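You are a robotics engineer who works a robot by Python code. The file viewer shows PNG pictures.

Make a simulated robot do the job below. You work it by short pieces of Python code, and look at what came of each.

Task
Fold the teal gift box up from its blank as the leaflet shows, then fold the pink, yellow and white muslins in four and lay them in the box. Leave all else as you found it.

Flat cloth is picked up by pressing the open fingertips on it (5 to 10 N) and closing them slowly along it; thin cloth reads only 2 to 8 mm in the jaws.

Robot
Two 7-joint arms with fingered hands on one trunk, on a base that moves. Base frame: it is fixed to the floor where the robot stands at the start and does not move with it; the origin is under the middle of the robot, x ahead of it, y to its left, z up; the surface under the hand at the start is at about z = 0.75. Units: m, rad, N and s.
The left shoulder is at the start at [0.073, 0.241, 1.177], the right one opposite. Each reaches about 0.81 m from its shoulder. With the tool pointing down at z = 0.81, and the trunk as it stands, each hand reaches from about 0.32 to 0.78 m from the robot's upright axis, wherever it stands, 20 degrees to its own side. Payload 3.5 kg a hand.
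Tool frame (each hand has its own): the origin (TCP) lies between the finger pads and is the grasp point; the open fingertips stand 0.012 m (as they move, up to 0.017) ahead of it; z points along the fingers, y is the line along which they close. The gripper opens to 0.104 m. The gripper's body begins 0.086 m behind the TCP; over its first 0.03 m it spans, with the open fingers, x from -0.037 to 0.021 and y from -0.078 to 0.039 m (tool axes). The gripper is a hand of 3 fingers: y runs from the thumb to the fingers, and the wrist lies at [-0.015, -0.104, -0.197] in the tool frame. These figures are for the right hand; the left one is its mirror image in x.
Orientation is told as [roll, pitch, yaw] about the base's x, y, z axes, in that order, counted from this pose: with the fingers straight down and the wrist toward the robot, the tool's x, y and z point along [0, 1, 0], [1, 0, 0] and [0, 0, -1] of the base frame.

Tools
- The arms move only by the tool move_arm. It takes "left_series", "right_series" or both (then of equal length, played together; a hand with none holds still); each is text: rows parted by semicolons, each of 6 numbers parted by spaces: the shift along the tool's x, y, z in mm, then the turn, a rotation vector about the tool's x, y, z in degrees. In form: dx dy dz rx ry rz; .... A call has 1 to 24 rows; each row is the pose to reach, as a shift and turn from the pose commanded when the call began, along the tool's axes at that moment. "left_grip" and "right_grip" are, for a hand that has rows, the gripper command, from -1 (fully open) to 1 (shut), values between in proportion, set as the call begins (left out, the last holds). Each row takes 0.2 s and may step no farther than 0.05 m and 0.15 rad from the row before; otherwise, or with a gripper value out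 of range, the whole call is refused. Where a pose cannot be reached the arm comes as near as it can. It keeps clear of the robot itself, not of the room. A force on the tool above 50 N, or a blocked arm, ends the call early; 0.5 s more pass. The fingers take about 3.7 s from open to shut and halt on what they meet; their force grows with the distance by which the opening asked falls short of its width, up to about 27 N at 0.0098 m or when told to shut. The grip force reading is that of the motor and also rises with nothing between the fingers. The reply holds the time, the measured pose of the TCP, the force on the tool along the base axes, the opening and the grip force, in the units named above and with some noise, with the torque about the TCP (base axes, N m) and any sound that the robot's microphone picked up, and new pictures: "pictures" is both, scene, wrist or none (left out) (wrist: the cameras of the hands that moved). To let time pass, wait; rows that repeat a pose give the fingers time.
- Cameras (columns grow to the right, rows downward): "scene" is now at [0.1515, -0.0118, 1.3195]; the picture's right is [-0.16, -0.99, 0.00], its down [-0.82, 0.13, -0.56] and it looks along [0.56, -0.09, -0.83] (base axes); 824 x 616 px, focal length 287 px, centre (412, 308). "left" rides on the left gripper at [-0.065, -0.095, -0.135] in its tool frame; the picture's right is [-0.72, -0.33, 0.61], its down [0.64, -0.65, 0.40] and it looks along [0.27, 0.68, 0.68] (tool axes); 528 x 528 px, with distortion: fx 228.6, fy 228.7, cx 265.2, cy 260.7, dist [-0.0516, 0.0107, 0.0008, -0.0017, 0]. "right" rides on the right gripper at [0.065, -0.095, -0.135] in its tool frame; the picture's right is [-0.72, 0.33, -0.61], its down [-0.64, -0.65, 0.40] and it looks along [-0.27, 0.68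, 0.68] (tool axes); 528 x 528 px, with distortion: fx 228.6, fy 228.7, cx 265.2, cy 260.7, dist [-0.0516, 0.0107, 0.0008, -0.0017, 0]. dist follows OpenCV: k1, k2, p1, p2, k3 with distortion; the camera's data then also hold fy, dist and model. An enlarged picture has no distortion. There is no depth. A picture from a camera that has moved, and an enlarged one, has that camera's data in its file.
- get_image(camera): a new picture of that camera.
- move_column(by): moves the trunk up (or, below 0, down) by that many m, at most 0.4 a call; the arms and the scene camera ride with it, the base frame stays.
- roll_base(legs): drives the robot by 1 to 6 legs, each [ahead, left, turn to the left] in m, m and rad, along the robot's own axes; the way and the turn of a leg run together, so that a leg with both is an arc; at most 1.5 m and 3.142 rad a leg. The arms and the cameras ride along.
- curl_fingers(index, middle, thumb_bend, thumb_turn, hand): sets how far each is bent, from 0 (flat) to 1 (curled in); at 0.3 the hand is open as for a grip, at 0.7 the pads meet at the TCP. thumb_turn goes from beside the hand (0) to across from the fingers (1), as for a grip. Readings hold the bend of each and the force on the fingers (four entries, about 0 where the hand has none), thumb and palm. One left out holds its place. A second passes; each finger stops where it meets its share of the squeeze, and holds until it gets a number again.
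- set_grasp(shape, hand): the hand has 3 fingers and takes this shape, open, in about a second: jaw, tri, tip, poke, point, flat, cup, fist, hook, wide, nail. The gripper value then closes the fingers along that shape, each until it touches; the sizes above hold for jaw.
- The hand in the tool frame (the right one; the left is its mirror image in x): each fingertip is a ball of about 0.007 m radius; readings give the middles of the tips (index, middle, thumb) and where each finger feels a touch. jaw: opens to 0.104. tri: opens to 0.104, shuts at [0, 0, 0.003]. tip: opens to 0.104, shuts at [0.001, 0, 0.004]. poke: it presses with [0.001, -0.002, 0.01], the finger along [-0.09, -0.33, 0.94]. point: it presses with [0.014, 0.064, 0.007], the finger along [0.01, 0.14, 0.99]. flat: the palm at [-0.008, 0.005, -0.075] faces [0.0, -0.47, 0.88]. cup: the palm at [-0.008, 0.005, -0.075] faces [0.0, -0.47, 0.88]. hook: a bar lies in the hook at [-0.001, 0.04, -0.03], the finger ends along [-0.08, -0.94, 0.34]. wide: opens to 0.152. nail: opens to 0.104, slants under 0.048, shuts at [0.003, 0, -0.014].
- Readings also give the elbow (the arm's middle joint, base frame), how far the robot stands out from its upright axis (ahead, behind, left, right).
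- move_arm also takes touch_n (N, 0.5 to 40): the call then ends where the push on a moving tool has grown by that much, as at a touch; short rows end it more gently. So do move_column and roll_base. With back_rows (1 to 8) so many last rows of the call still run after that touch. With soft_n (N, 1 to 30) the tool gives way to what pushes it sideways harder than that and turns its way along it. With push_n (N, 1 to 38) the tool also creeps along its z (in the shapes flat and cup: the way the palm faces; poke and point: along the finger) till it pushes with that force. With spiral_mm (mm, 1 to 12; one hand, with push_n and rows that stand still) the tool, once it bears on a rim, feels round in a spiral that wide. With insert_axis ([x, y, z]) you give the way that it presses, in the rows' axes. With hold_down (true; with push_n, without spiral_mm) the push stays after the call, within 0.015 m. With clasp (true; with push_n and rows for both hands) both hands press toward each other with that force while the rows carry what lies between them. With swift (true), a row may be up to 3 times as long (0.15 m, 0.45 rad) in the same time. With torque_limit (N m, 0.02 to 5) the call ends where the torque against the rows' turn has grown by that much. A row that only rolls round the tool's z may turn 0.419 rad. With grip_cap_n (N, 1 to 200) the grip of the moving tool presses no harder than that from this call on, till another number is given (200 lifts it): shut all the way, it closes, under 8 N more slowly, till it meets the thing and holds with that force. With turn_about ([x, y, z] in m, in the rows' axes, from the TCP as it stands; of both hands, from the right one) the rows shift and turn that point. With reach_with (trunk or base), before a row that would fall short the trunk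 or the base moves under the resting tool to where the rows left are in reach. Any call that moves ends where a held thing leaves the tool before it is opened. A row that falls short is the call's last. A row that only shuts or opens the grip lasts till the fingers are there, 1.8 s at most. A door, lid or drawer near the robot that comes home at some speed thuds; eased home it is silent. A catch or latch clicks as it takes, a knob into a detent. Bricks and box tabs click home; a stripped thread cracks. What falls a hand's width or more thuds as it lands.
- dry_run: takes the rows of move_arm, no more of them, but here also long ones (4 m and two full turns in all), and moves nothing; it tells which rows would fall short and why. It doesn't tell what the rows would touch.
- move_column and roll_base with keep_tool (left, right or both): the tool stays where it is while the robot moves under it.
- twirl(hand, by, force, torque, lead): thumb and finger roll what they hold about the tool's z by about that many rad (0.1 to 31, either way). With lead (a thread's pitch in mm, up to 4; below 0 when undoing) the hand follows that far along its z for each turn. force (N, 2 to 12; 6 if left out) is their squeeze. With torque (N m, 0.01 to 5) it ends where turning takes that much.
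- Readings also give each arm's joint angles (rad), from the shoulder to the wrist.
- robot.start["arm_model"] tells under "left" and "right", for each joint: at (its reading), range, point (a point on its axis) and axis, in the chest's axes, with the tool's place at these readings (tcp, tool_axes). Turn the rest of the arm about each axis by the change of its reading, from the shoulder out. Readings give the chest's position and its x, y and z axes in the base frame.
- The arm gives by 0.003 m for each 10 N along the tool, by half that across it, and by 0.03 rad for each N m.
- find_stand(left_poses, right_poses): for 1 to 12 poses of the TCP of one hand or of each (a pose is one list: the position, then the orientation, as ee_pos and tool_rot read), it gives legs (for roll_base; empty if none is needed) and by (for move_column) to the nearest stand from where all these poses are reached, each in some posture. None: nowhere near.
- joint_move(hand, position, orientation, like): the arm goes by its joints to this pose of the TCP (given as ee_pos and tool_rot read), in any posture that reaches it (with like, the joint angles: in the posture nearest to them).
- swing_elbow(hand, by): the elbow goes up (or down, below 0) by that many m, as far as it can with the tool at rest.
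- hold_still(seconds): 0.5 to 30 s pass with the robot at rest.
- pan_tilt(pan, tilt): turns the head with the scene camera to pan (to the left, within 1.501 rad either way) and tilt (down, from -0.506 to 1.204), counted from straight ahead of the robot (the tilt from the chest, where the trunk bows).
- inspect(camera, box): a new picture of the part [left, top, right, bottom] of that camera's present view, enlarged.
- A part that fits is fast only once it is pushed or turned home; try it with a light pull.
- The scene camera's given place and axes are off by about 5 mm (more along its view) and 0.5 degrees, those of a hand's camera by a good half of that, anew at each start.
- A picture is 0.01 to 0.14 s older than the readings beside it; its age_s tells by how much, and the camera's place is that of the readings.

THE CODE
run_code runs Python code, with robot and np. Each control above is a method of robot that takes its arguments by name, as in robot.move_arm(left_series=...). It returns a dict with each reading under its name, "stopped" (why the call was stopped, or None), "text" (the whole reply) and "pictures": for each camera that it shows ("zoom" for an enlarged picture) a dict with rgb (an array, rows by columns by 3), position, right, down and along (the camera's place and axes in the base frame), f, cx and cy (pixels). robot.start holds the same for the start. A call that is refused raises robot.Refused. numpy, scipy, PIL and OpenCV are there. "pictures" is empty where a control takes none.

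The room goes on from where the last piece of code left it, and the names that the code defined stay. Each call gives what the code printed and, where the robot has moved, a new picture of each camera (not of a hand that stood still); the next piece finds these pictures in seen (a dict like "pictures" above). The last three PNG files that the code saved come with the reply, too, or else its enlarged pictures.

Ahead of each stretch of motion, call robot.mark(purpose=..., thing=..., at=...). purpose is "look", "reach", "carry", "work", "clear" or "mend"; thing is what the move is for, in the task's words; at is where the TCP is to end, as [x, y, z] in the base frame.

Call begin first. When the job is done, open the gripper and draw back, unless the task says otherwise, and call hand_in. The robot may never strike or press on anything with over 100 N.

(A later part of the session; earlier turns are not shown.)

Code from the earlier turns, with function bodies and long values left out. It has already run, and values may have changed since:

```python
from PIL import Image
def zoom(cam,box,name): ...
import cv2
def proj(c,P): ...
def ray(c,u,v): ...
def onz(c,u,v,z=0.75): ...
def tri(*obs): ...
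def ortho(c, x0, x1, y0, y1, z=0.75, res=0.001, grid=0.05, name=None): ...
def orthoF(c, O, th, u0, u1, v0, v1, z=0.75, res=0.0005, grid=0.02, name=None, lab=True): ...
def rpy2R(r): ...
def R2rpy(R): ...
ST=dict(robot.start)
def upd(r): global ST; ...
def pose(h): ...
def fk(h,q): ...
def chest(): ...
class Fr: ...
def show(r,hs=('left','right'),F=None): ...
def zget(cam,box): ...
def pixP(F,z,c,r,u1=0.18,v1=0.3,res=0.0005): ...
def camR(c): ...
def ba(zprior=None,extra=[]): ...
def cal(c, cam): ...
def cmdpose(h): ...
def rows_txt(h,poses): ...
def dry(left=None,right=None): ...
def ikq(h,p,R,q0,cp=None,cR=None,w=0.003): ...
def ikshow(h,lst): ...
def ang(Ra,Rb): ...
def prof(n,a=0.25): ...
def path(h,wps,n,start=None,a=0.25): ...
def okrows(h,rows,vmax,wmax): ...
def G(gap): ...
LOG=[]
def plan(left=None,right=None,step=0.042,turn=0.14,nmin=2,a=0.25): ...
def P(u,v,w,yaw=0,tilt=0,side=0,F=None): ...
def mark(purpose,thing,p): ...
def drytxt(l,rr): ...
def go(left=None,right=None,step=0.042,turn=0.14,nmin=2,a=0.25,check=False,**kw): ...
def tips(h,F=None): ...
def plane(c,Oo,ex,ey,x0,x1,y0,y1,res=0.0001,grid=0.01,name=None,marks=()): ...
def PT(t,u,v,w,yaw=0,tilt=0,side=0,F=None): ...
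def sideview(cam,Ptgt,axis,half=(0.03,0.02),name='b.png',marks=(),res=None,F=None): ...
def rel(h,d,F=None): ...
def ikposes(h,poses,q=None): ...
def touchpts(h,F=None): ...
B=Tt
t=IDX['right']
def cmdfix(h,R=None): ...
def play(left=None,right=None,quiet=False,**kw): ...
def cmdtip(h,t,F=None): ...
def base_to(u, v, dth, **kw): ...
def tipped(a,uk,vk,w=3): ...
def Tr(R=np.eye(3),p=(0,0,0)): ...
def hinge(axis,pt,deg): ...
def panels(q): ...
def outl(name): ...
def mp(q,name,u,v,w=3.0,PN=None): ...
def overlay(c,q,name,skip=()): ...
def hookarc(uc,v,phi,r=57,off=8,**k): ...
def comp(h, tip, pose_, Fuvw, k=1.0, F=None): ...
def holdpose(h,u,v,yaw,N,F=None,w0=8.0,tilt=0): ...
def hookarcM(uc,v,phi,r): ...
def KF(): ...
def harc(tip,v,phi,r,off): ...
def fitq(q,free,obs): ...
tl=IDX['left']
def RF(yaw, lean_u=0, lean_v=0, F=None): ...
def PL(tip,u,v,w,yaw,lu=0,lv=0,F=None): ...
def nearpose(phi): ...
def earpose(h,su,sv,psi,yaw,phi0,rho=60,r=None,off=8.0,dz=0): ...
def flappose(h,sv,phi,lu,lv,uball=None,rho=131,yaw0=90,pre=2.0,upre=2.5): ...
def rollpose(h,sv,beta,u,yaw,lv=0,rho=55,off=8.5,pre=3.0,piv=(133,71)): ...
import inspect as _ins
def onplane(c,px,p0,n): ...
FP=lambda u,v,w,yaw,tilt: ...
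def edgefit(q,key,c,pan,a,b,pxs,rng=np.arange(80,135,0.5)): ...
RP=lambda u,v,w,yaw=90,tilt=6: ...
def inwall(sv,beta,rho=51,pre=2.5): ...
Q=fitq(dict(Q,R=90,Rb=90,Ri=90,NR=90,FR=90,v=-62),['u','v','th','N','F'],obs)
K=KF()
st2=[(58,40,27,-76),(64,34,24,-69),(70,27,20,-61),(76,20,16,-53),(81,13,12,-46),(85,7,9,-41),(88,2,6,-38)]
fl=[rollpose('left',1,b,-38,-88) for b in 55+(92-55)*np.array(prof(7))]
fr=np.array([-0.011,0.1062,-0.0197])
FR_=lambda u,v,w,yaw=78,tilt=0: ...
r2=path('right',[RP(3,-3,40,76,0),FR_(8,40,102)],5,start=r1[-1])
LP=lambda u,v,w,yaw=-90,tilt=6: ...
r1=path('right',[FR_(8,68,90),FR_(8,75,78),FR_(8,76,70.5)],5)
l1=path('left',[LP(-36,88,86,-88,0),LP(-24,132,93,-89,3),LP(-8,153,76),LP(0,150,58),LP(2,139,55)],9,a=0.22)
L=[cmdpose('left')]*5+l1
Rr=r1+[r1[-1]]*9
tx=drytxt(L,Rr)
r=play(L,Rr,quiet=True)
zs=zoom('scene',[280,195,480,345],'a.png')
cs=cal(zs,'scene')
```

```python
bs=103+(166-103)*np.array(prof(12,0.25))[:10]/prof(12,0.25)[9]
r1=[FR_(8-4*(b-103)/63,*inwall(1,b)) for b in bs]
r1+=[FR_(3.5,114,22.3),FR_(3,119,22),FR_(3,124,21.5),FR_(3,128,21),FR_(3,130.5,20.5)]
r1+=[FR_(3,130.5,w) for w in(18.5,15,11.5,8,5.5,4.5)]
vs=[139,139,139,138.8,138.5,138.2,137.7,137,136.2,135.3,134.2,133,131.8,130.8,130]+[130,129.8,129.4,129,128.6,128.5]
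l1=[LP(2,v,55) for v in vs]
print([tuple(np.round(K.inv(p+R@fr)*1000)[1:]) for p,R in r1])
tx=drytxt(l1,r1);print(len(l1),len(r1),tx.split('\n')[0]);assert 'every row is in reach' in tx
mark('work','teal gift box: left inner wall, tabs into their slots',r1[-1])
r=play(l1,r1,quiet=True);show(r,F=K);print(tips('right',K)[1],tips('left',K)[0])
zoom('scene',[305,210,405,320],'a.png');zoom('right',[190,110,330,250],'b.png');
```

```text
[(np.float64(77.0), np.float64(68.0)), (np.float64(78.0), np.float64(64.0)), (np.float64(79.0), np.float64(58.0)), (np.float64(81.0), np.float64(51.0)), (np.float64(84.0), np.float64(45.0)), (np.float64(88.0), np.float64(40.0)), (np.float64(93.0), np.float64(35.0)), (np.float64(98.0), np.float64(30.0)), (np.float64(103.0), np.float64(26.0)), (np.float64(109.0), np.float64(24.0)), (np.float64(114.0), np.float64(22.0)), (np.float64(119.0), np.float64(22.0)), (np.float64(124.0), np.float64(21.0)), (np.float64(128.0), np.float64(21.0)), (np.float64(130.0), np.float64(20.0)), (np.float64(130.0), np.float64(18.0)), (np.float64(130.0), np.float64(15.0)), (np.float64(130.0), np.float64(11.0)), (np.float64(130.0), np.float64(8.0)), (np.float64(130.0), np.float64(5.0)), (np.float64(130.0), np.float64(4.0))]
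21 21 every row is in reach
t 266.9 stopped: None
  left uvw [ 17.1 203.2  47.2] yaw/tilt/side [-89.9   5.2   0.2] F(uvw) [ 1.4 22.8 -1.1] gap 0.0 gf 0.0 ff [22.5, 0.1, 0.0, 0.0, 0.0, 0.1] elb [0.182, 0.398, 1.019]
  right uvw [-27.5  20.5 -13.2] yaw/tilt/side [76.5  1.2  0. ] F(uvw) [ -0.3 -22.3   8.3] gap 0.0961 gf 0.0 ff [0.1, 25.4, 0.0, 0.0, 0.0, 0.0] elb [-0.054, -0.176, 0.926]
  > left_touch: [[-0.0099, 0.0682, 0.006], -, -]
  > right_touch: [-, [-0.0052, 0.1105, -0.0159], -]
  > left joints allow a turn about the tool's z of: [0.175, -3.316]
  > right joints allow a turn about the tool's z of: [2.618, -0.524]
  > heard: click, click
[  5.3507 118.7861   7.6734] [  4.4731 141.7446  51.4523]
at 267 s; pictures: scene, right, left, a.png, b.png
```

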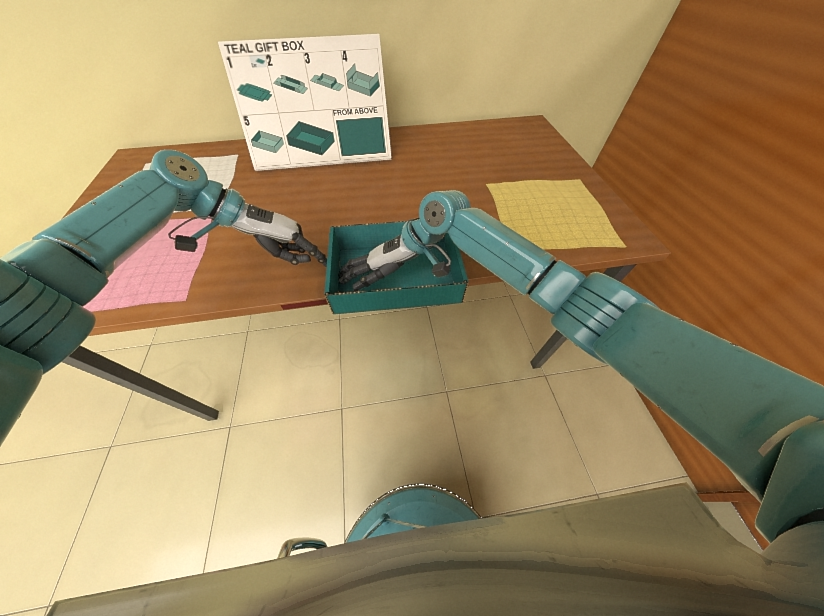

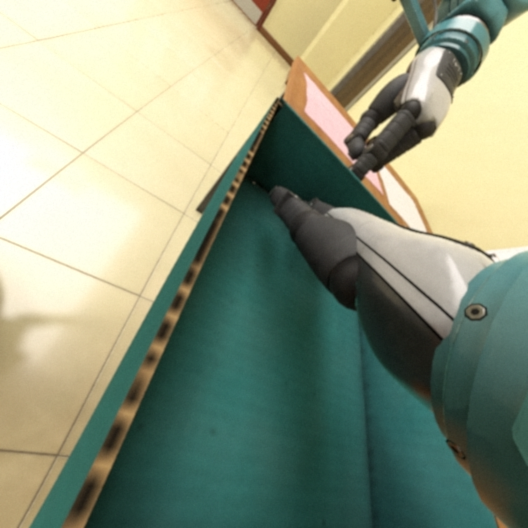

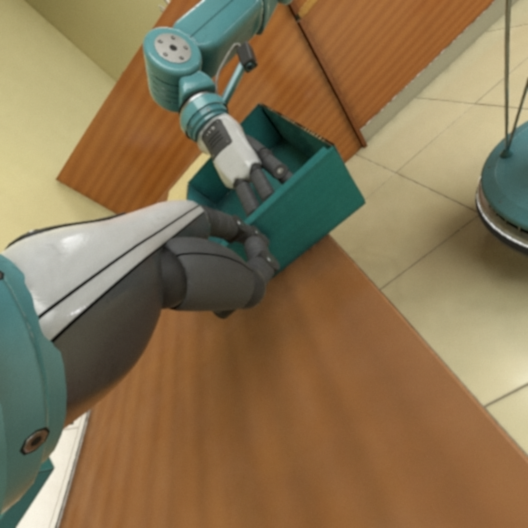

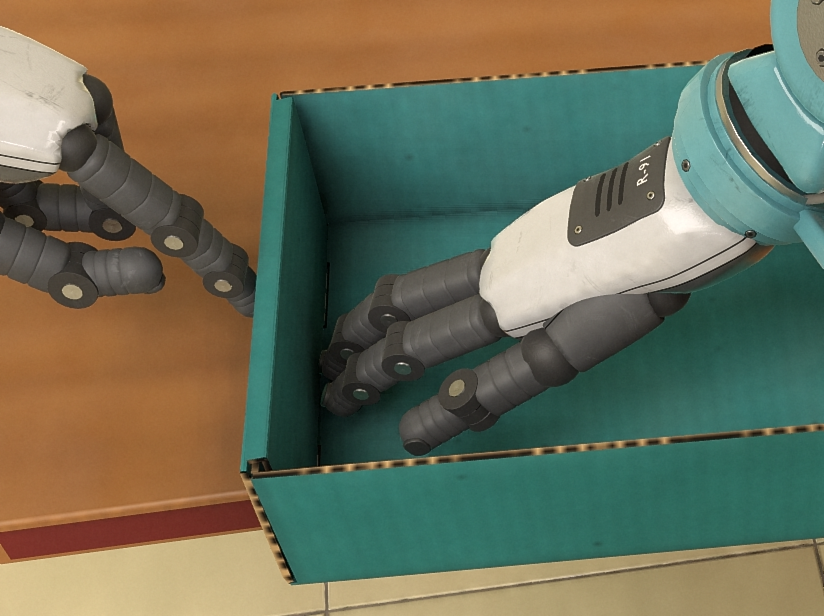

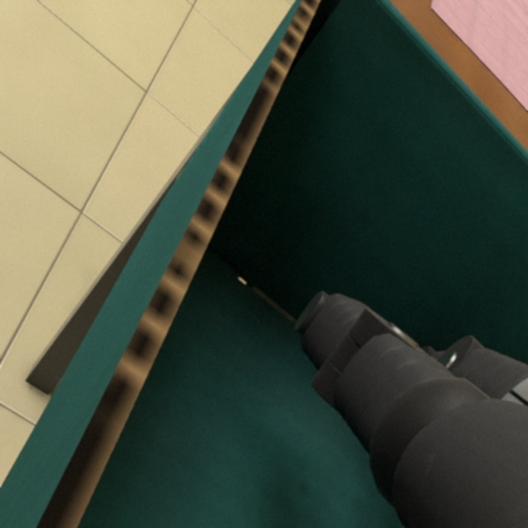

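```python
r1=path('right',[FR_(5,106,22)],6);l1=path('left',[LP(2,154,55)],6)
r2=path('right',[FR_(2,70,60,76),FR_(-10,0,125,66),P(-10,-190,150,35,0,F=K)],13,start=r1[-1])
l2=path('left',[LP(-50,166,52,-80,4),LP(-112,150,44,-62,2),LP(-132,80,32,-42,0),LP(-120,8,25,-28,0),LP(-106,0,24,-25,0)],13,start=l1[-1])
l3=path('left',[LP(15,0,24,-25,0)],10,start=l2[-1],a=0.2)
tx=drytxt(l1+l2,r1+r2);print(okrows('left',l1+l2+l3,0.05,0.15),okrows('right',r1+r2,0.05,0.15),tx.split('\n')[0]);assert 'every row is in reach' in tx
print(drytxt((l1+l2)[::2]+l3,None).split('\n')[0])
for a,b in zip(l2,r2): print(np.round(K.inv(a[0]+a[1]@tl)*1000),np.round(K.inv(b[0]+b[1]@fr)*1000),np.round(K.inv(b[0]+b[1]@np.array([0.065,-0.095,-0.135]))*1000))
```

```text
True True every row is in reach
every row is in reach
[ -5. 157.  55.] [  5. 101.  27.] [-112.  -79.  143.]
[-21. 163.  54.] [ 4. 90. 39.] [-115.  -89.  155.]
[-45. 167.  52.] [ 2. 72. 58.] [-120. -105.  173.]
[-70. 162.  50.] [-3. 50. 81.] [-134. -121.  196.]
[-94. 156.  47.] [-11.  26. 103.] [-151. -137.  219.]
[-114.  149.   44.] [-12.   5. 122.] [-161. -150.  237.]
[-126.  131.   40.] [  2. -17. 134.] [-161. -158.  250.]
[-131.  103.   35.] [ 17. -41. 146.] [-159. -165.  261.]
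[-132.   75.   31.] [ 33. -67. 156.] [-154. -172.  271.]
[-130.   44.   28.] [ 51. -93. 164.] [-146. -179.  279.]
[-124.   17.   26.] [  67. -116.  168.] [-137. -186.  283.]
[-114.    4.   24.] [  78. -132.  169.] [-129. -190.  285.]
[-106.    0.   24.] [  83. -138.  170.] [-125. -191.  285.]
at 267 s; pictures: scene
```

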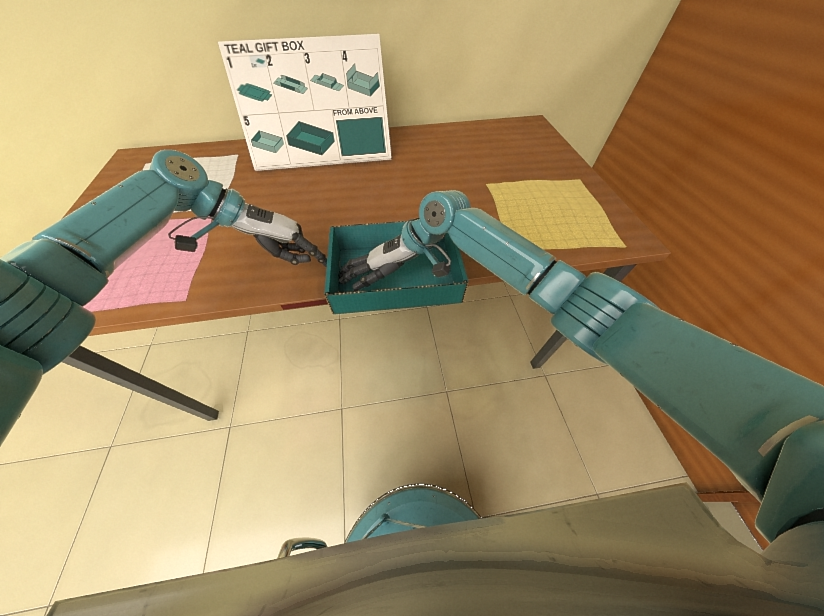

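```python
mark('clear','teal gift box: left end',r1[-1])
r=play(l1,r1,quiet=True);show(r,F=K)
mark('reach','teal gift box',l2[-1])
r=play(l2,r2,quiet=True);show(r,F=K)
zs=zoom('scene',[300,195,490,337],'a.png');cs=cal(zs,'scene');Q=dict(Q,L=90,Lb=90,Li=90,NL=90,FL=90);overlay(cs,Q,'b.png',skip=('NR','FR','NL','FL'))
```

```text
t 269.5 stopped: None
  left uvw [ 16.  218.6  48.7] yaw/tilt/side [-90.    5.8   0.1] F(uvw) [ 0.7 -0.2 -1.2] gap 0.0 gf 0.0 ff [0.0, 0.1, 0.0, 0.0, 0.1, 0.0] elb [0.183, 0.407, 1.023]
  right uvw [-28.2   4.1   2.2] yaw/tilt/side [78.  -0.4  0.2] F(uvw) [ 0.7 -0.5 -0.3] gap 0.0 gf 0.0 ff [0.0, 0.0, 0.1, 0.1, 0.0, 0.0] elb [-0.054, -0.188, 0.933]
  > left joints allow a turn about the tool's z of: [0.175, -3.491]
  > right joints allow a turn about the tool's z of: [2.793, -0.524]
t 272.6 stopped: None
  left uvw [-158.3   39.7   24.2] yaw/tilt/side [-25.1  -0.    0.1] F(uvw) [-0.1  0.3 -0.9] gap 0.0 gf 0.2 ff [0.4, 0.0, 0.0, 0.0, 0.1, 0.0] elb [0.158, 0.406, 0.956]
  right uvw [ -10.  -189.6  151.2] yaw/tilt/side [34.9 -0.4 -0.4] F(uvw) [0.3 0.  0.4] gap 0.0 gf 0.0 ff [0.0, 0.0, 0.1, 0.1, 0.1, 0.0] elb [-0.135, -0.303, 0.983]
  > left_touch: [[-0.0099, 0.0703, -0.0032], -, -]
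  > left joints allow a turn about the tool's z of: [3.84, -1.92]
  > right joints allow a turn about the tool's z of: [2.967, -1.571]
at 273 s; pictures: scene, right, left, a.png, b.png
```

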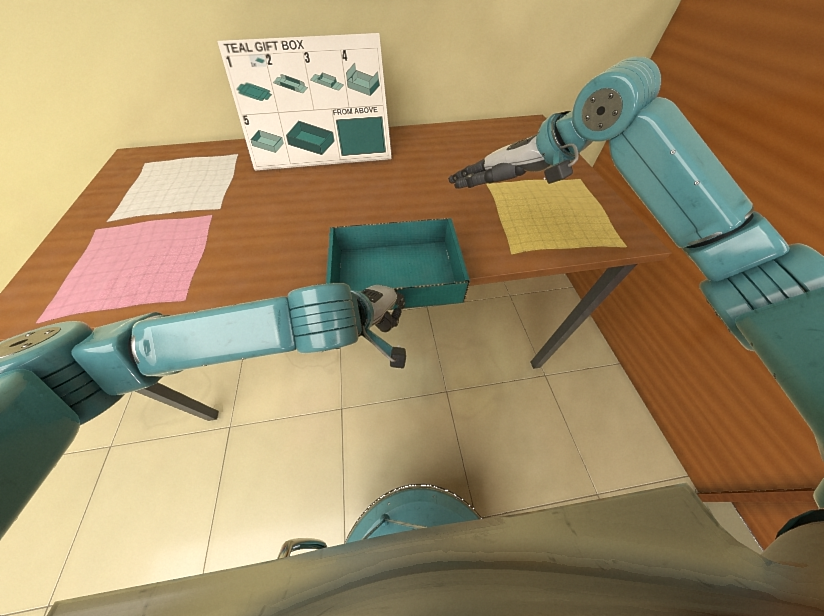

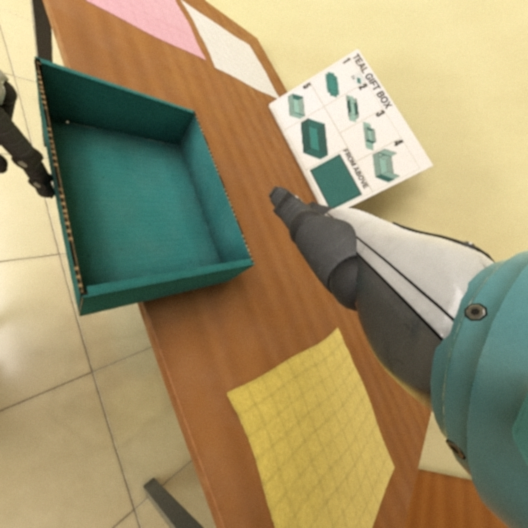

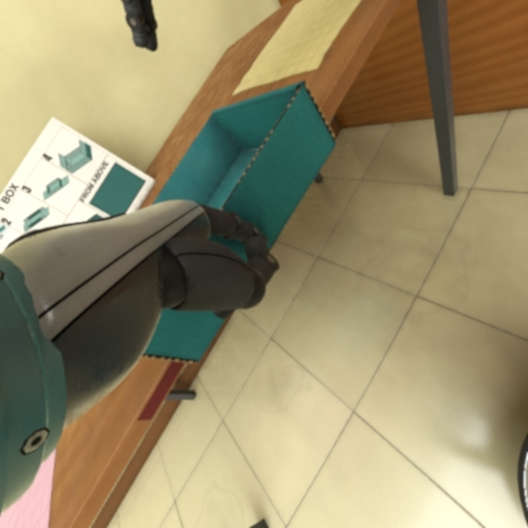

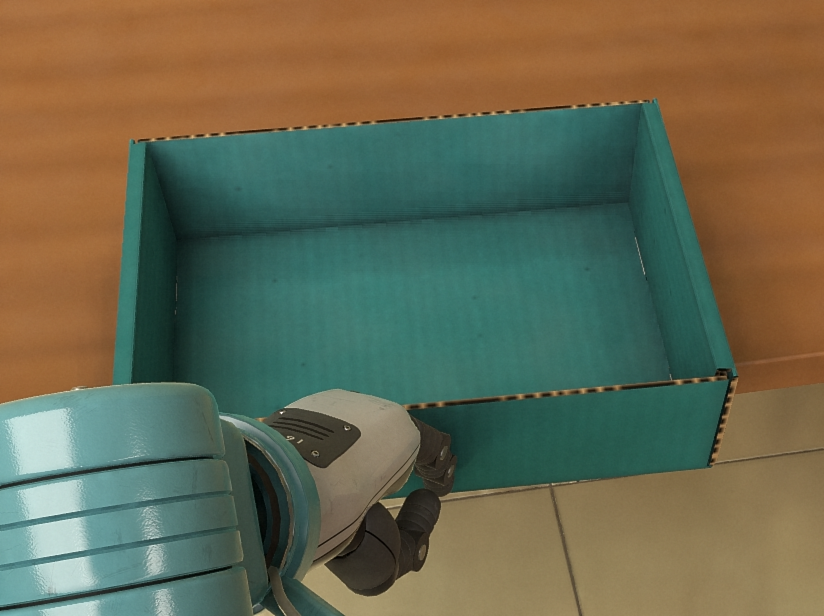

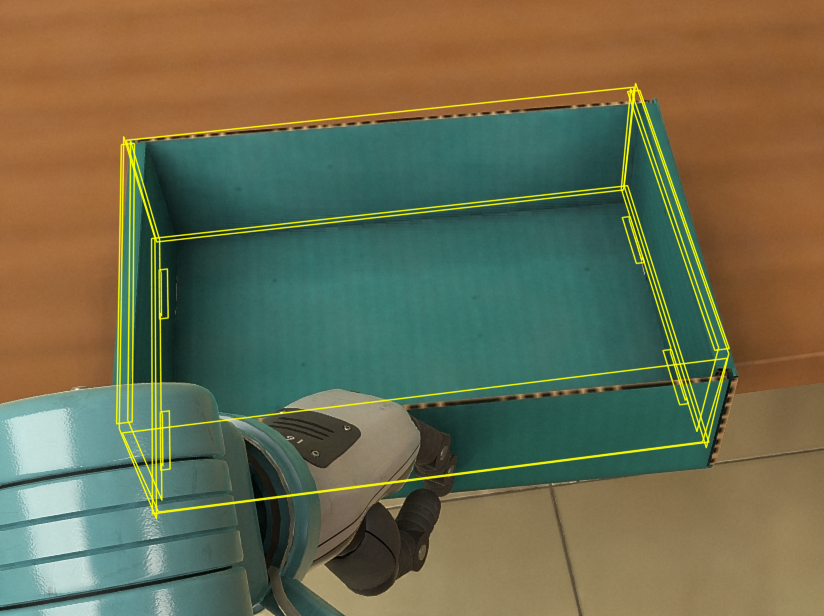

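```python
l3=path('left',[LP(-80,-4,24,-25,0),LP(16,-6,24,-25,0)],10,a=0.2)
mark('carry','teal gift box',l3[-1])
r=play(l3,None,quiet=True);show(r,['left'],F=K)
zs=zget('scene',[20,140,260,330]);cs=cal(zs,'scene')
orthoF(cs,B.p(0,0)[:2],B.th,-0.02,0.76,0.25,0.87,name='a.png') if False else None
```

```text
t 275.2 stopped: None
  left uvw [-35.7  33.8  24.3] yaw/tilt/side [-25.1  -0.1   0.1] F(uvw) [-0.2 -0.3 -0.7] gap 0.0961 gf 0.1 ff [0.2, 0.0, 0.0, 0.0, 0.1, 0.0] elb [0.1681, 0.369, 0.981]
  > left joints allow a turn about the tool's z of: [1.571, -1.745]
(c, O, th, u0, u1, v0, v1, z=0.75, res=0.0005, grid=0.02, name=None, lab=True)
at 275 s; pictures: scene, left, 449_zoom.png
```

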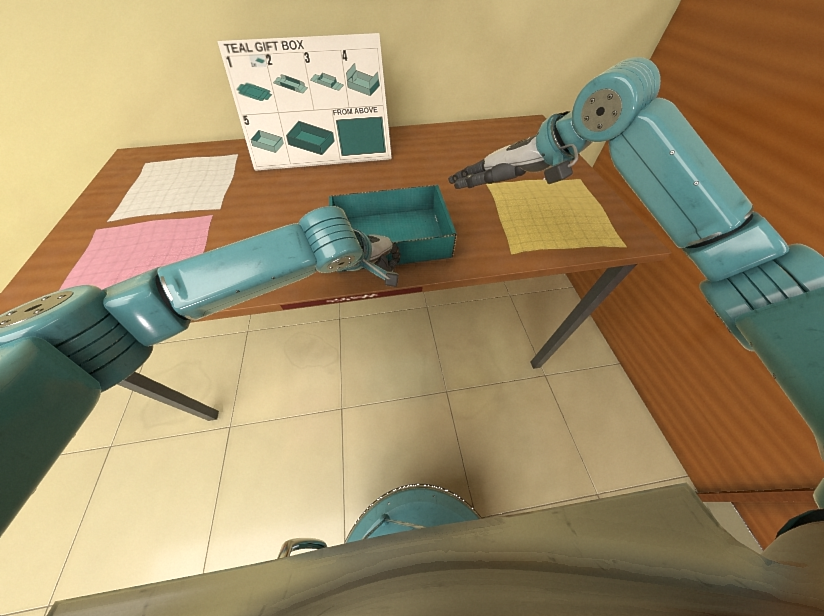

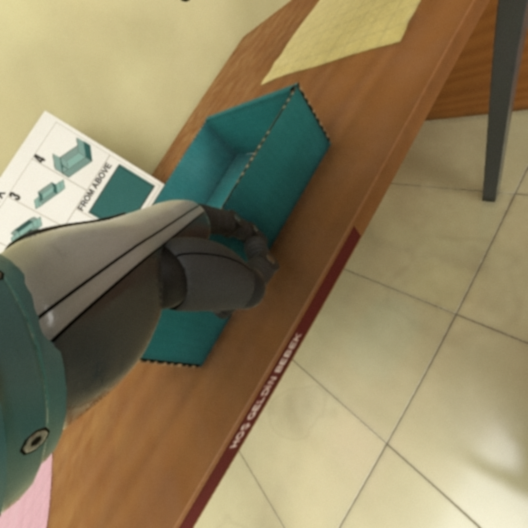

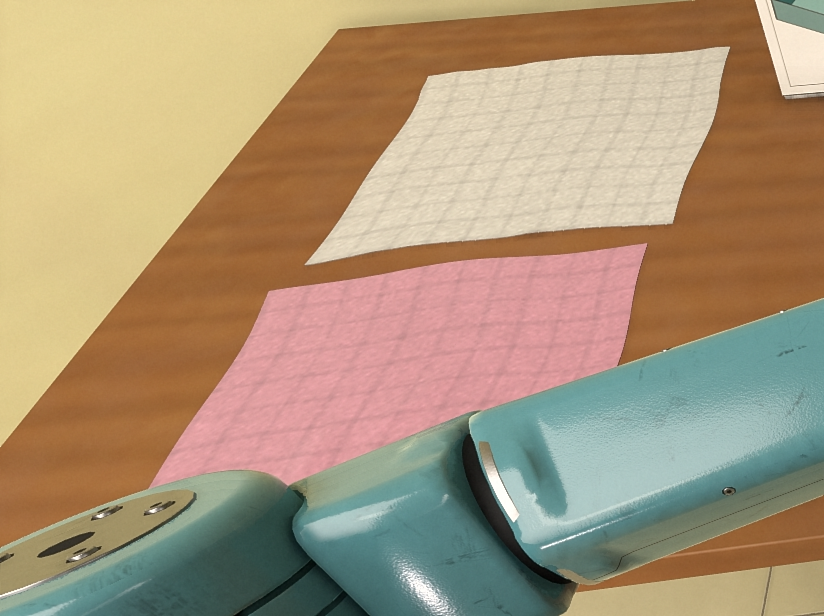

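```python
c0=cal(robot.get_image(camera='scene')['pictures']['scene'],'scene')
ZT=0.7503
def Bpt(c,px,w=0.002): return np.round(B.inv(onz(c,px[0],px[1],ZT+w))*1000,1)
MUS={'pink':[(96,229),(213,215),(186,301),(37,322)],'white':[(145,162),(238,155),(222,209),(108,221)],'yellow':[(486,184),(582,179),(626,247),(511,254)]}
for k,v in MUS.items():
    X_=np.array([Bpt(c0,p)[:2] for p in v]);print(k,X_.tolist(),'centre',X_.mean(0),'sides',np.round(np.linalg.norm(X_-np.roll(X_,1,0),axis=1)))
hd=ST['robot x, y, heading'];print('base',np.round(B.inv(np.array([hd[0],hd[1],ZT]))*1000),np.degrees(hd[2]-B.th),ST['stands out'])
# wall on the right, table corners
for nm,px,z in(('wall foot',(640,390),0),('wall foot2',(690,480),0),('table front right',(668,254),ZT),('table back right',(542,116),ZT),('table back left',(118,150),ZT),('leg R',(535,367),0),('leg L',(216,418),0)):
    print(nm,np.round(B.inv(onz(c0,px[0],px[1],z))*1000))
print(robot.start['left_fingertips'],robot.start['left_finger_gap'],robot.start.get('left_bend'))
```

```text
pink [[311.2, 670.9], [320.8, 388.6], [36.5, 380.0], [29.5, 660.7]] centre [174.5  525.05] sides [282. 282. 284. 281.]
white [[628.9, 662.1], [623.8, 378.2], [343.1, 370.4], [339.8, 654.1]] centre [483.9 516.2] sides [289. 284. 281. 284.]
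yellow [[338.2, -362.8], [316.5, -647.3], [36.3, -614.2], [58.1, -336.8]] centre [ 187.275 -490.275] sides [281. 285. 282. 278.]
base [-572.  -25.    0.] -0.40784030221608225 [0.71, 0.24, 0.37, 0.5]
wall foot [ -134. -1072.  -750.]
wall foot2 [ -471. -1053.  -750.]
table front right [   1. -700.    0.]
table back right [ 728. -701.    0.]
table back left [727. 781.   0.]
leg R [  39. -664. -750.]
leg L [  33.  730. -750.]
[[-0.0061, 0.0581, 0.0027], [0.0107, 0.0589, 0.0039], [0.0, -0.0585, 0.0021]] 0.1038 [0.3, 0.3, 0.3, 0.97]
at 275 s; pictures: none, as the robot has not moved
```

```python
def basepos():
    hd=ST['robot x, y, heading'];return B.inv(np.array([hd[0],hd[1],ZT]))[:2]*1000
bu,bv=basepos()
Lr=P(bu+450,bv+235,125,0,0);Rr_=P(bu+450,bv-235,125,0,0)
l,rr=plan([LP(-8,0,36,-25,0),LP(-50,80,100,-15,0),Lr],[Rr_])
tx=drytxt(l,rr);print(len(l),tx.split('\n')[0]);assert 'every row is in reach' in tx
mark('clear','teal gift box',Lr)
r=play(l,rr,quiet=True);show(r)
try: r=upd(robot.set_grasp(shape='jaw',hand='both'))
except robot.Refused as e:
    print(e);r=upd(robot.set_grasp(shape='jaw',hand='left'));r=upd(robot.set_grasp(shape='jaw',hand='right'))
mark('reach','pink muslin',P(174,645,10))
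r=base_to(-385-bu,525-bv,B.th-ST['robot x, y, heading'][2]);show(r);print(basepos(),np.degrees(ST['robot x, y, heading'][2]-B.th))
```

```text
10 every row is in reach
t 277.7 stopped: None
  left uvw [-122.1  210.1  125.3] yaw/tilt/side [-0.3 -0.2 -0.1] F(uvw) [ 0.3 -0.5 -0.9] gap 0.0 gf 0.1 ff [0.0, 0.1, 0.1, 0.0, 0.0, 0.0] elb [0.1039, 0.602, 1.048]
  right uvw [-122.4 -258.9  126.6] yaw/tilt/side [-0.3  0.2 -0.2] F(uvw) [ 0.7 -0.1  0.2] gap 0.0 gf 0.0 ff [0.0, 0.0, 0.1, 0.0, 0.0, 0.1] elb [-0.227, -0.324, 0.959]
  > left joints allow a turn about the tool's z of: [4.189, -1.571]
  > right joints allow a turn about the tool's z of: [1.571, -4.189]
no such shape or hand
t 283.0 stopped: None
  left uvw [ 65.2 749.9 126.3] yaw/tilt/side [-0.3 -0.2  0.1] F(uvw) [-0.   0.1 -0.9] gap 0.0958 gf 0.1 ff [0.0, 0.0, 0.1, 0.0, 0.1, 0.1] elb [0.461, 1.049, 1.048]
  right uvw [ 64.9 280.6 126.8] yaw/tilt/side [-0.2  0.1 -0.2] F(uvw) [ 0.5 -0.3  0.4] gap 0.0964 gf 0.0 ff [0.0, 0.0, 0.1, 0.0, 0.0, 0.0] elb [0.13, 0.123, 0.96]
[-381.7104  513.4602] -0.2932487431899175
at 283 s; pictures: scene, right, left
```

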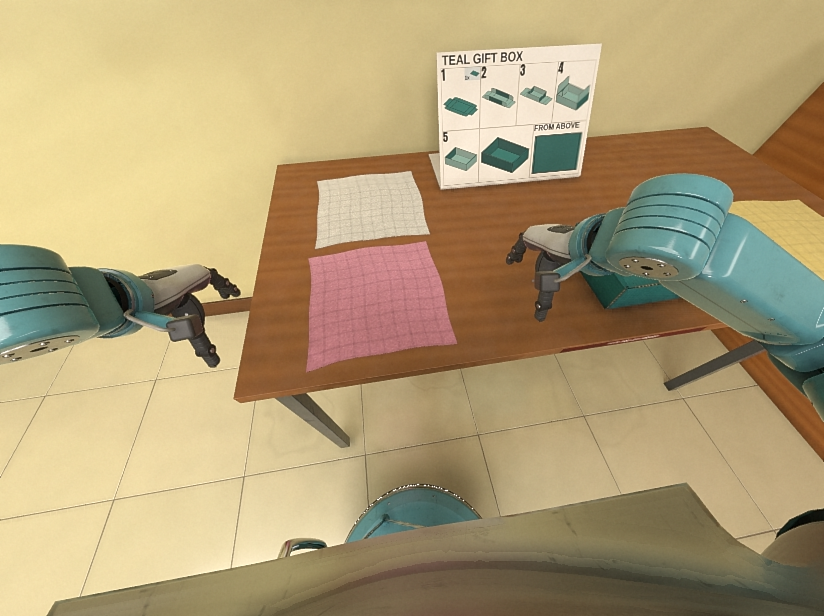

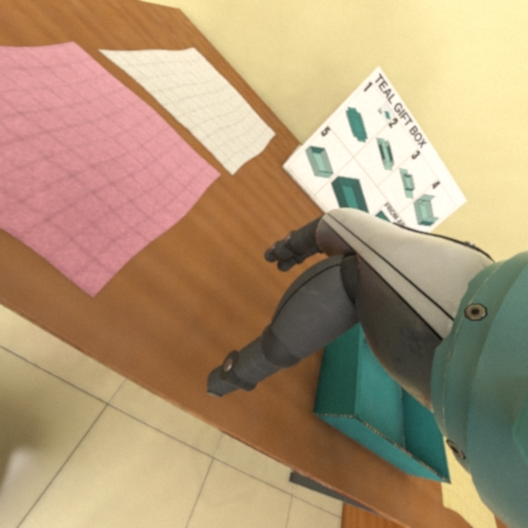

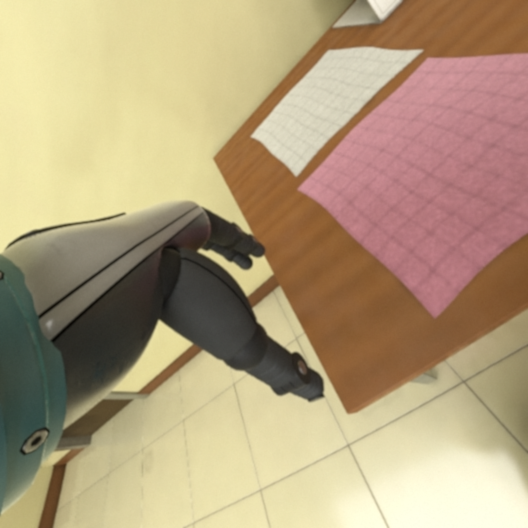

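```python
zs=zget('scene',[270,225,490,390]);cs=cal(zs,'scene')
OB=B.p(0,0)[:2]
im=orthoF(cs,OB,B.th,0.0,0.36,0.34,0.72,z=ZT+0.002,name='a.png')
Image.fromarray(zs['rgb']).save('b.png')
def clothmask(c,u0,u1,v0,v1,col,w=0.002,res=0.001):
    im=orthoF(c,OB,B.th,u0,u1,v0,v1,z=ZT+w,res=res,grid=0).astype(float)
    im=cv2.GaussianBlur(im,(0,0),1.0);R_,G_,B_=im[...,0],im[...,1],im[...,2]
    m={'pink':(B_/(R_+1)>0.5)&(R_>G_*1.2),'yellow':(G_/(R_+1)>0.76)&(B_/(R_+1)<0.6),'white':(B_/(R_+1)>0.62)&(G_/(R_+1)>0.85)&(R_>G_*0.95)}[col]
    m=cv2.morphologyEx(m.astype(np.uint8),cv2.MORPH_OPEN,np.ones((3,3),np.uint8))
    n,lab,st,_=cv2.connectedComponentsWithStats(m);m=(lab==1+np.argmax(st[1:,4])).astype(np.uint8)
    cnt=max(cv2.findContours(m,cv2.RETR_EXTERNAL,cv2.CHAIN_APPROX_NONE)[0],key=len)[:,0,:]
    pts=np.c_[u1*1000-cnt[:,1]*res*1000,v1*1000-cnt[:,0]*res*1000]
    cor=np.array([pts[np.argmax(pts@np.array(d))] for d in((1,1),(1,-1),(-1,-1),(-1,1))])
    return pts,cor,m.sum()*res*res
pts,cor,A=clothmask(cs,0,0.36,0.34,0.72,'pink');print(cor,A,np.linalg.norm(cor-np.roll(cor,1,0),axis=1))
mL=(cor[0]+cor[3])/2;mR=(cor[1]+cor[2])/2;print(mL,mR)
for m_ in(mL,mR):
    s=pts[(np.abs(pts[:,0]-m_[0])<3)&(np.abs(pts[:,1]-m_[1])<30)];print(s.mean(0))
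```

```text
[[308. 671.]
 [319. 392.]
 [ 38. 385.]
 [ 27. 664.]] 0.078 [281.0872 279.2168 281.0872 279.2168]
[167.5 667.5] [178.5 388.5]
[167.5 664. ]
[178.5 382. ]
at 285 s; pictures: a.png, b.png
```

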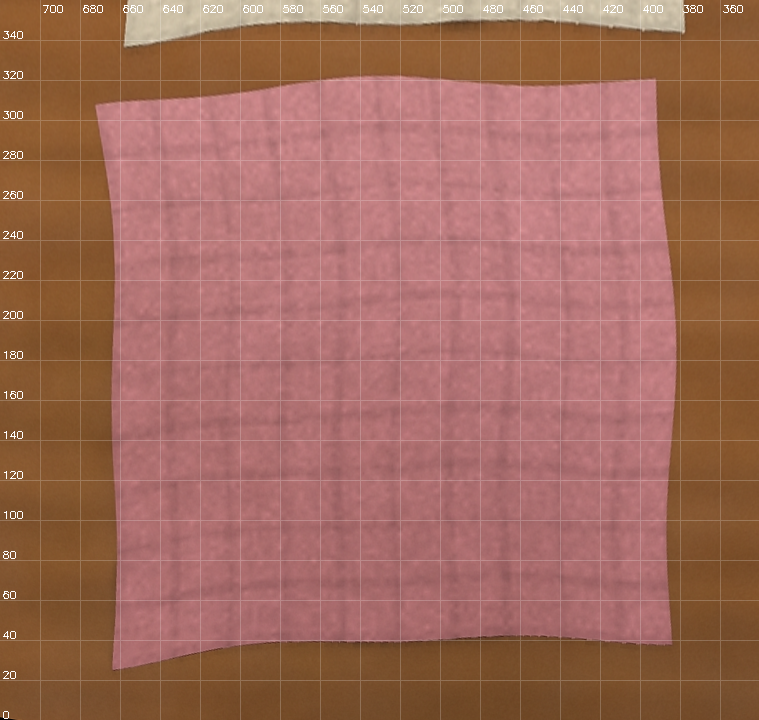

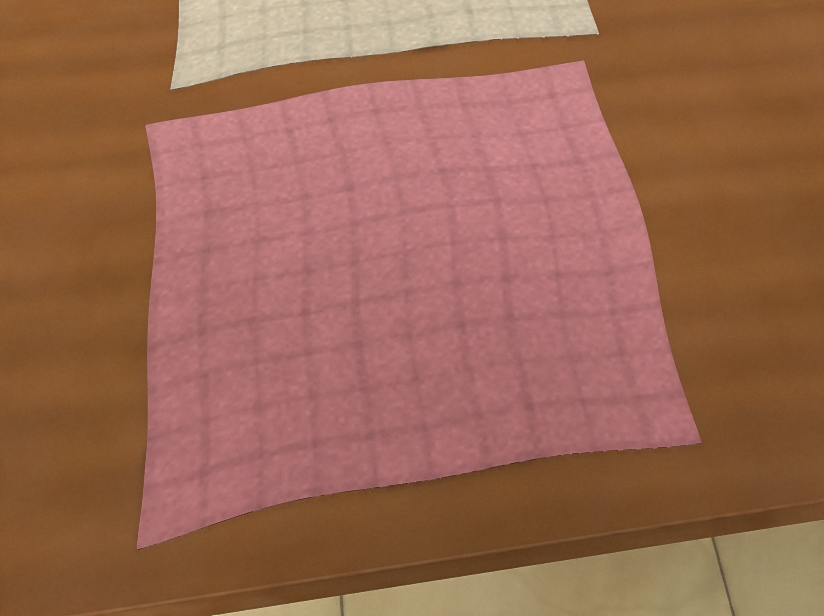

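```python
gL=(170,640);gR=(179.5,406);yaw=2.3
l,rr=plan([P(150,655,75,yaw),P(*gL,23,yaw)],[P(158,385,75,yaw),P(*gR,23,yaw)],step=0.035)
tx=drytxt(l,rr);print(len(l),tx.split('\n')[0]);assert 'every row is in reach' in tx
mark('reach','pink muslin',l[-1])
r=play(l,rr,left_grip=G(0.05),right_grip=G(0.05));print(tips('left',B),tips('right',B))
```

```text
9 every row is in reach
t 289.7 stopped: None
  left uvw [170.6 640.9  22.3] yaw/tilt/side [ 2.2 -0.   0.1] F(uvw) [ 0.1  0.1 -0.7] gap 0.0493 gf 0.1 ff [0.1, 0.0, 0.1, 0.0, 0.0, 0.0] elb [0.516, 0.908, 0.975]
  right uvw [179.1 406.8  22.5] yaw/tilt/side [ 2.4 -0.2 -0.2] F(uvw) [0.3 0.  0.7] gap 0.0496 gf 0.0 ff [0.0, 0.0, 0.0, 0.0, 0.0, 0.0] elb [0.242, 0.217, 0.903]
  > left joints allow a turn about the tool's z of: [2.967, -2.094]
  > right joints allow a turn about the tool's z of: [0.873, -2.443]
[[202.1463 635.9547  18.2876]
 [201.7852 652.9535  18.3216]
 [137.3347 640.1367  19.201 ]] [[209.3286 414.2928  18.2533]
 [211.8482 397.1842  18.5149]
 [145.7833 404.629   19.8368]]
at 290 s; pictures: scene, right, left
```

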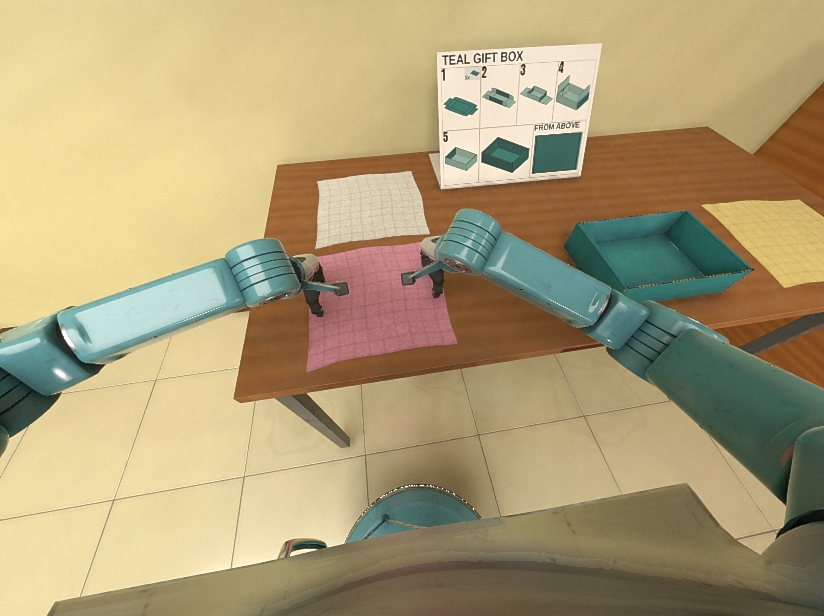

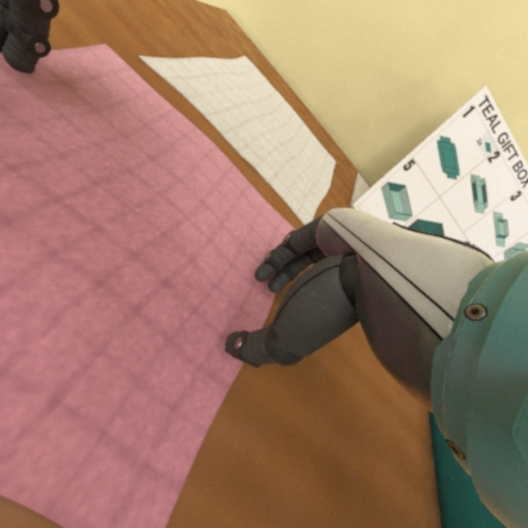

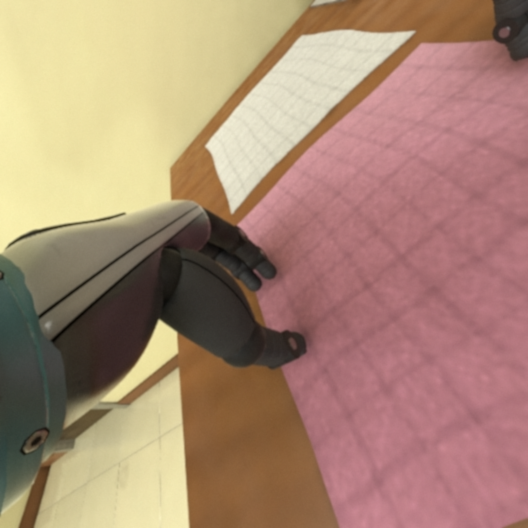

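```python
def still(n): return ';'.join(['0 0 0 0 0 0']*n)
def raw(hs,n,rows=None,**kw):
    a={h+'_series':(rows or still(n)) for h in hs};r=upd(robot.move_arm(**a,**kw));LOG.append(r)
    for h in hs: cmdfix(h)
    show(r,hs);return r
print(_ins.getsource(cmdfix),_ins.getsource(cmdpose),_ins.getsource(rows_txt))
r=raw(('left','right'),5,rows='0 0 3 0 0 0;0 0 6 0 0 0;0 0 6 0 0 0;0 0 6 0 0 0;0 0 6 0 0 0',push_n=7);print(tips('left',B),tips('right',B))
zoom('left',[200,210,370,380],'a.png');zoom('right',[170,210,340,380],'b.png');
```

```text
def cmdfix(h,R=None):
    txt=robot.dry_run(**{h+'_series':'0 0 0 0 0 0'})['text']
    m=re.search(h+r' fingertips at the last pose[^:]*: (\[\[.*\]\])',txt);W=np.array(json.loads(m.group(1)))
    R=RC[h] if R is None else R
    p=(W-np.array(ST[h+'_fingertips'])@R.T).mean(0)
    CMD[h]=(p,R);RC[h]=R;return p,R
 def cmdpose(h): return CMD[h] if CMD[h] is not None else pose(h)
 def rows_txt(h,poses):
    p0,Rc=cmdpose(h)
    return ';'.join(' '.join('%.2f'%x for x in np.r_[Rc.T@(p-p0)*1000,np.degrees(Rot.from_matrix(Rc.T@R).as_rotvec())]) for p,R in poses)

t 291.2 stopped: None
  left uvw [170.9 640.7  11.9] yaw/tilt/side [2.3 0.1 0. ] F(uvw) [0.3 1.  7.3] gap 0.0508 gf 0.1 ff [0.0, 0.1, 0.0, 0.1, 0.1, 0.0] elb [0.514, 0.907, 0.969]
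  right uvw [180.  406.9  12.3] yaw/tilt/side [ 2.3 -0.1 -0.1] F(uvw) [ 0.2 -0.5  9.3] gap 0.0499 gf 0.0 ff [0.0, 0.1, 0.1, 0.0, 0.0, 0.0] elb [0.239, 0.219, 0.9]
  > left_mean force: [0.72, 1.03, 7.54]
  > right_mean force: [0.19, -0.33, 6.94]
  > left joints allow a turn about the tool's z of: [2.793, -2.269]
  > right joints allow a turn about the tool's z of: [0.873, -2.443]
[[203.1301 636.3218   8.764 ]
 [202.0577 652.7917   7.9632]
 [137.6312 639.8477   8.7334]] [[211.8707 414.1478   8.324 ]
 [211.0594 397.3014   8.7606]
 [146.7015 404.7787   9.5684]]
at 291 s; pictures: scene, right, left, a.png, b.png
```

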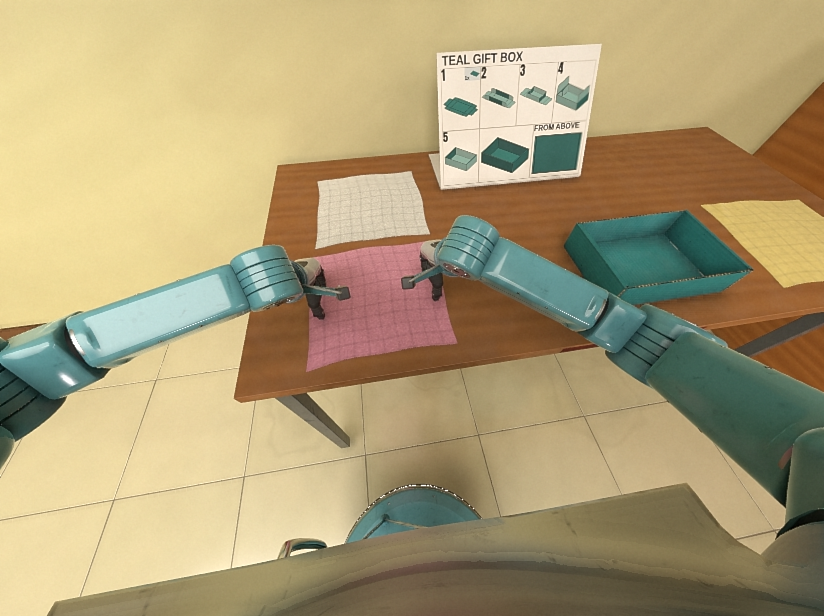

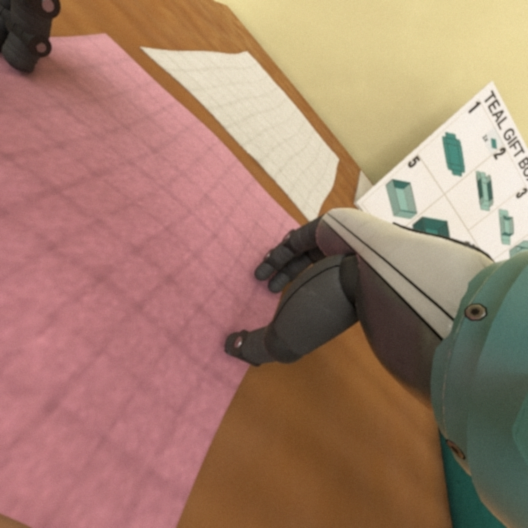

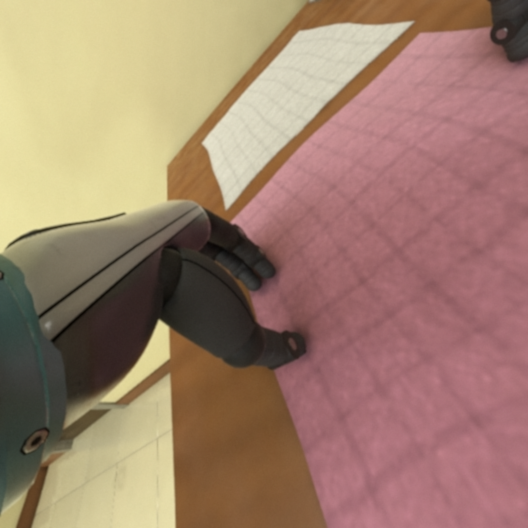

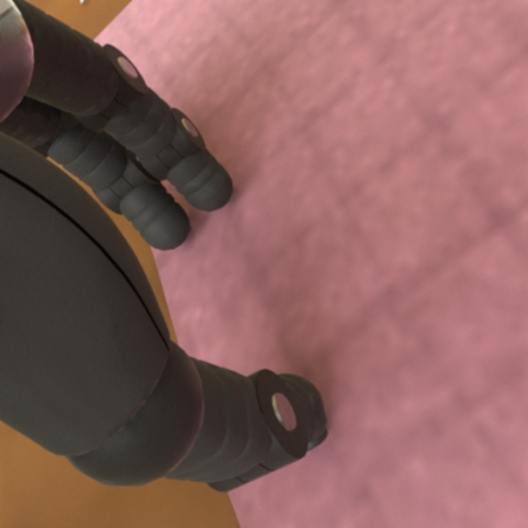

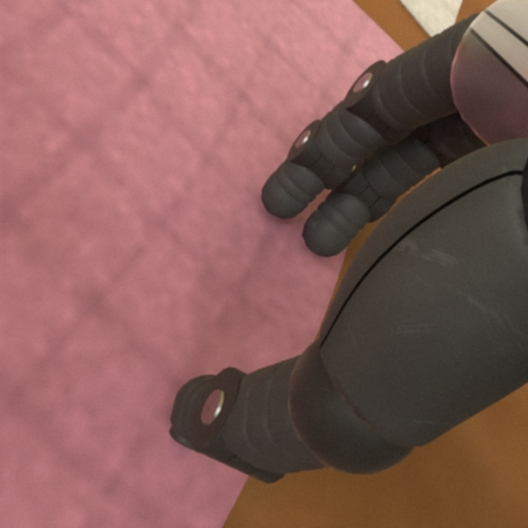

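```python
mark('work','pink muslin: pinch the middle line',cmdpose('left'))
r=raw(('left','right'),10,push_n=7,left_grip=1,right_grip=1);print(tips('left',B),tips('right',B))
zoom('left',[200,210,370,380],'a.png');zoom('right',[170,210,340,380],'b.png');zoom('scene',[270,225,490,390],'c.png');
```

```text
t 295.6 stopped: None
  left uvw [170.2 639.8  13.2] yaw/tilt/side [ 2.2  0.2 -0.1] F(uvw) [-1.7 -0.3  6.8] gap 0.0 gf 26.9 ff [0.0, 0.0, 0.0, 0.0, 0.1, 0.1] elb [0.514, 0.907, 0.97]
  right uvw [179.3 407.5  12.2] yaw/tilt/side [ 2.4 -0.  -0.1] F(uvw) [-0.4  0.6  6.6] gap 0.0 gf 27.2 ff [0.0, 0.0, 0.0, 0.0, 0.0, 0.1] elb [0.239, 0.219, 0.899]
  > left_mean force: [-1.7, 0.2, 6.9]
  > right_mean force: [-0.38, 0.6, 6.37]
  > left joints allow a turn about the tool's z of: [2.967, -2.269]
  > right joints allow a turn about the tool's z of: [0.873, -2.443]
[[172.8021 634.4007   9.2206]
 [171.1999 649.9485   8.3854]
 [159.0084 639.069    9.6558]] [[180.1778 413.07     7.989 ]
 [180.4151 395.4656   8.5242]
 [167.761  406.0472   9.602 ]]
at 296 s; pictures: scene, right, left, a.png, b.png, c.png
```

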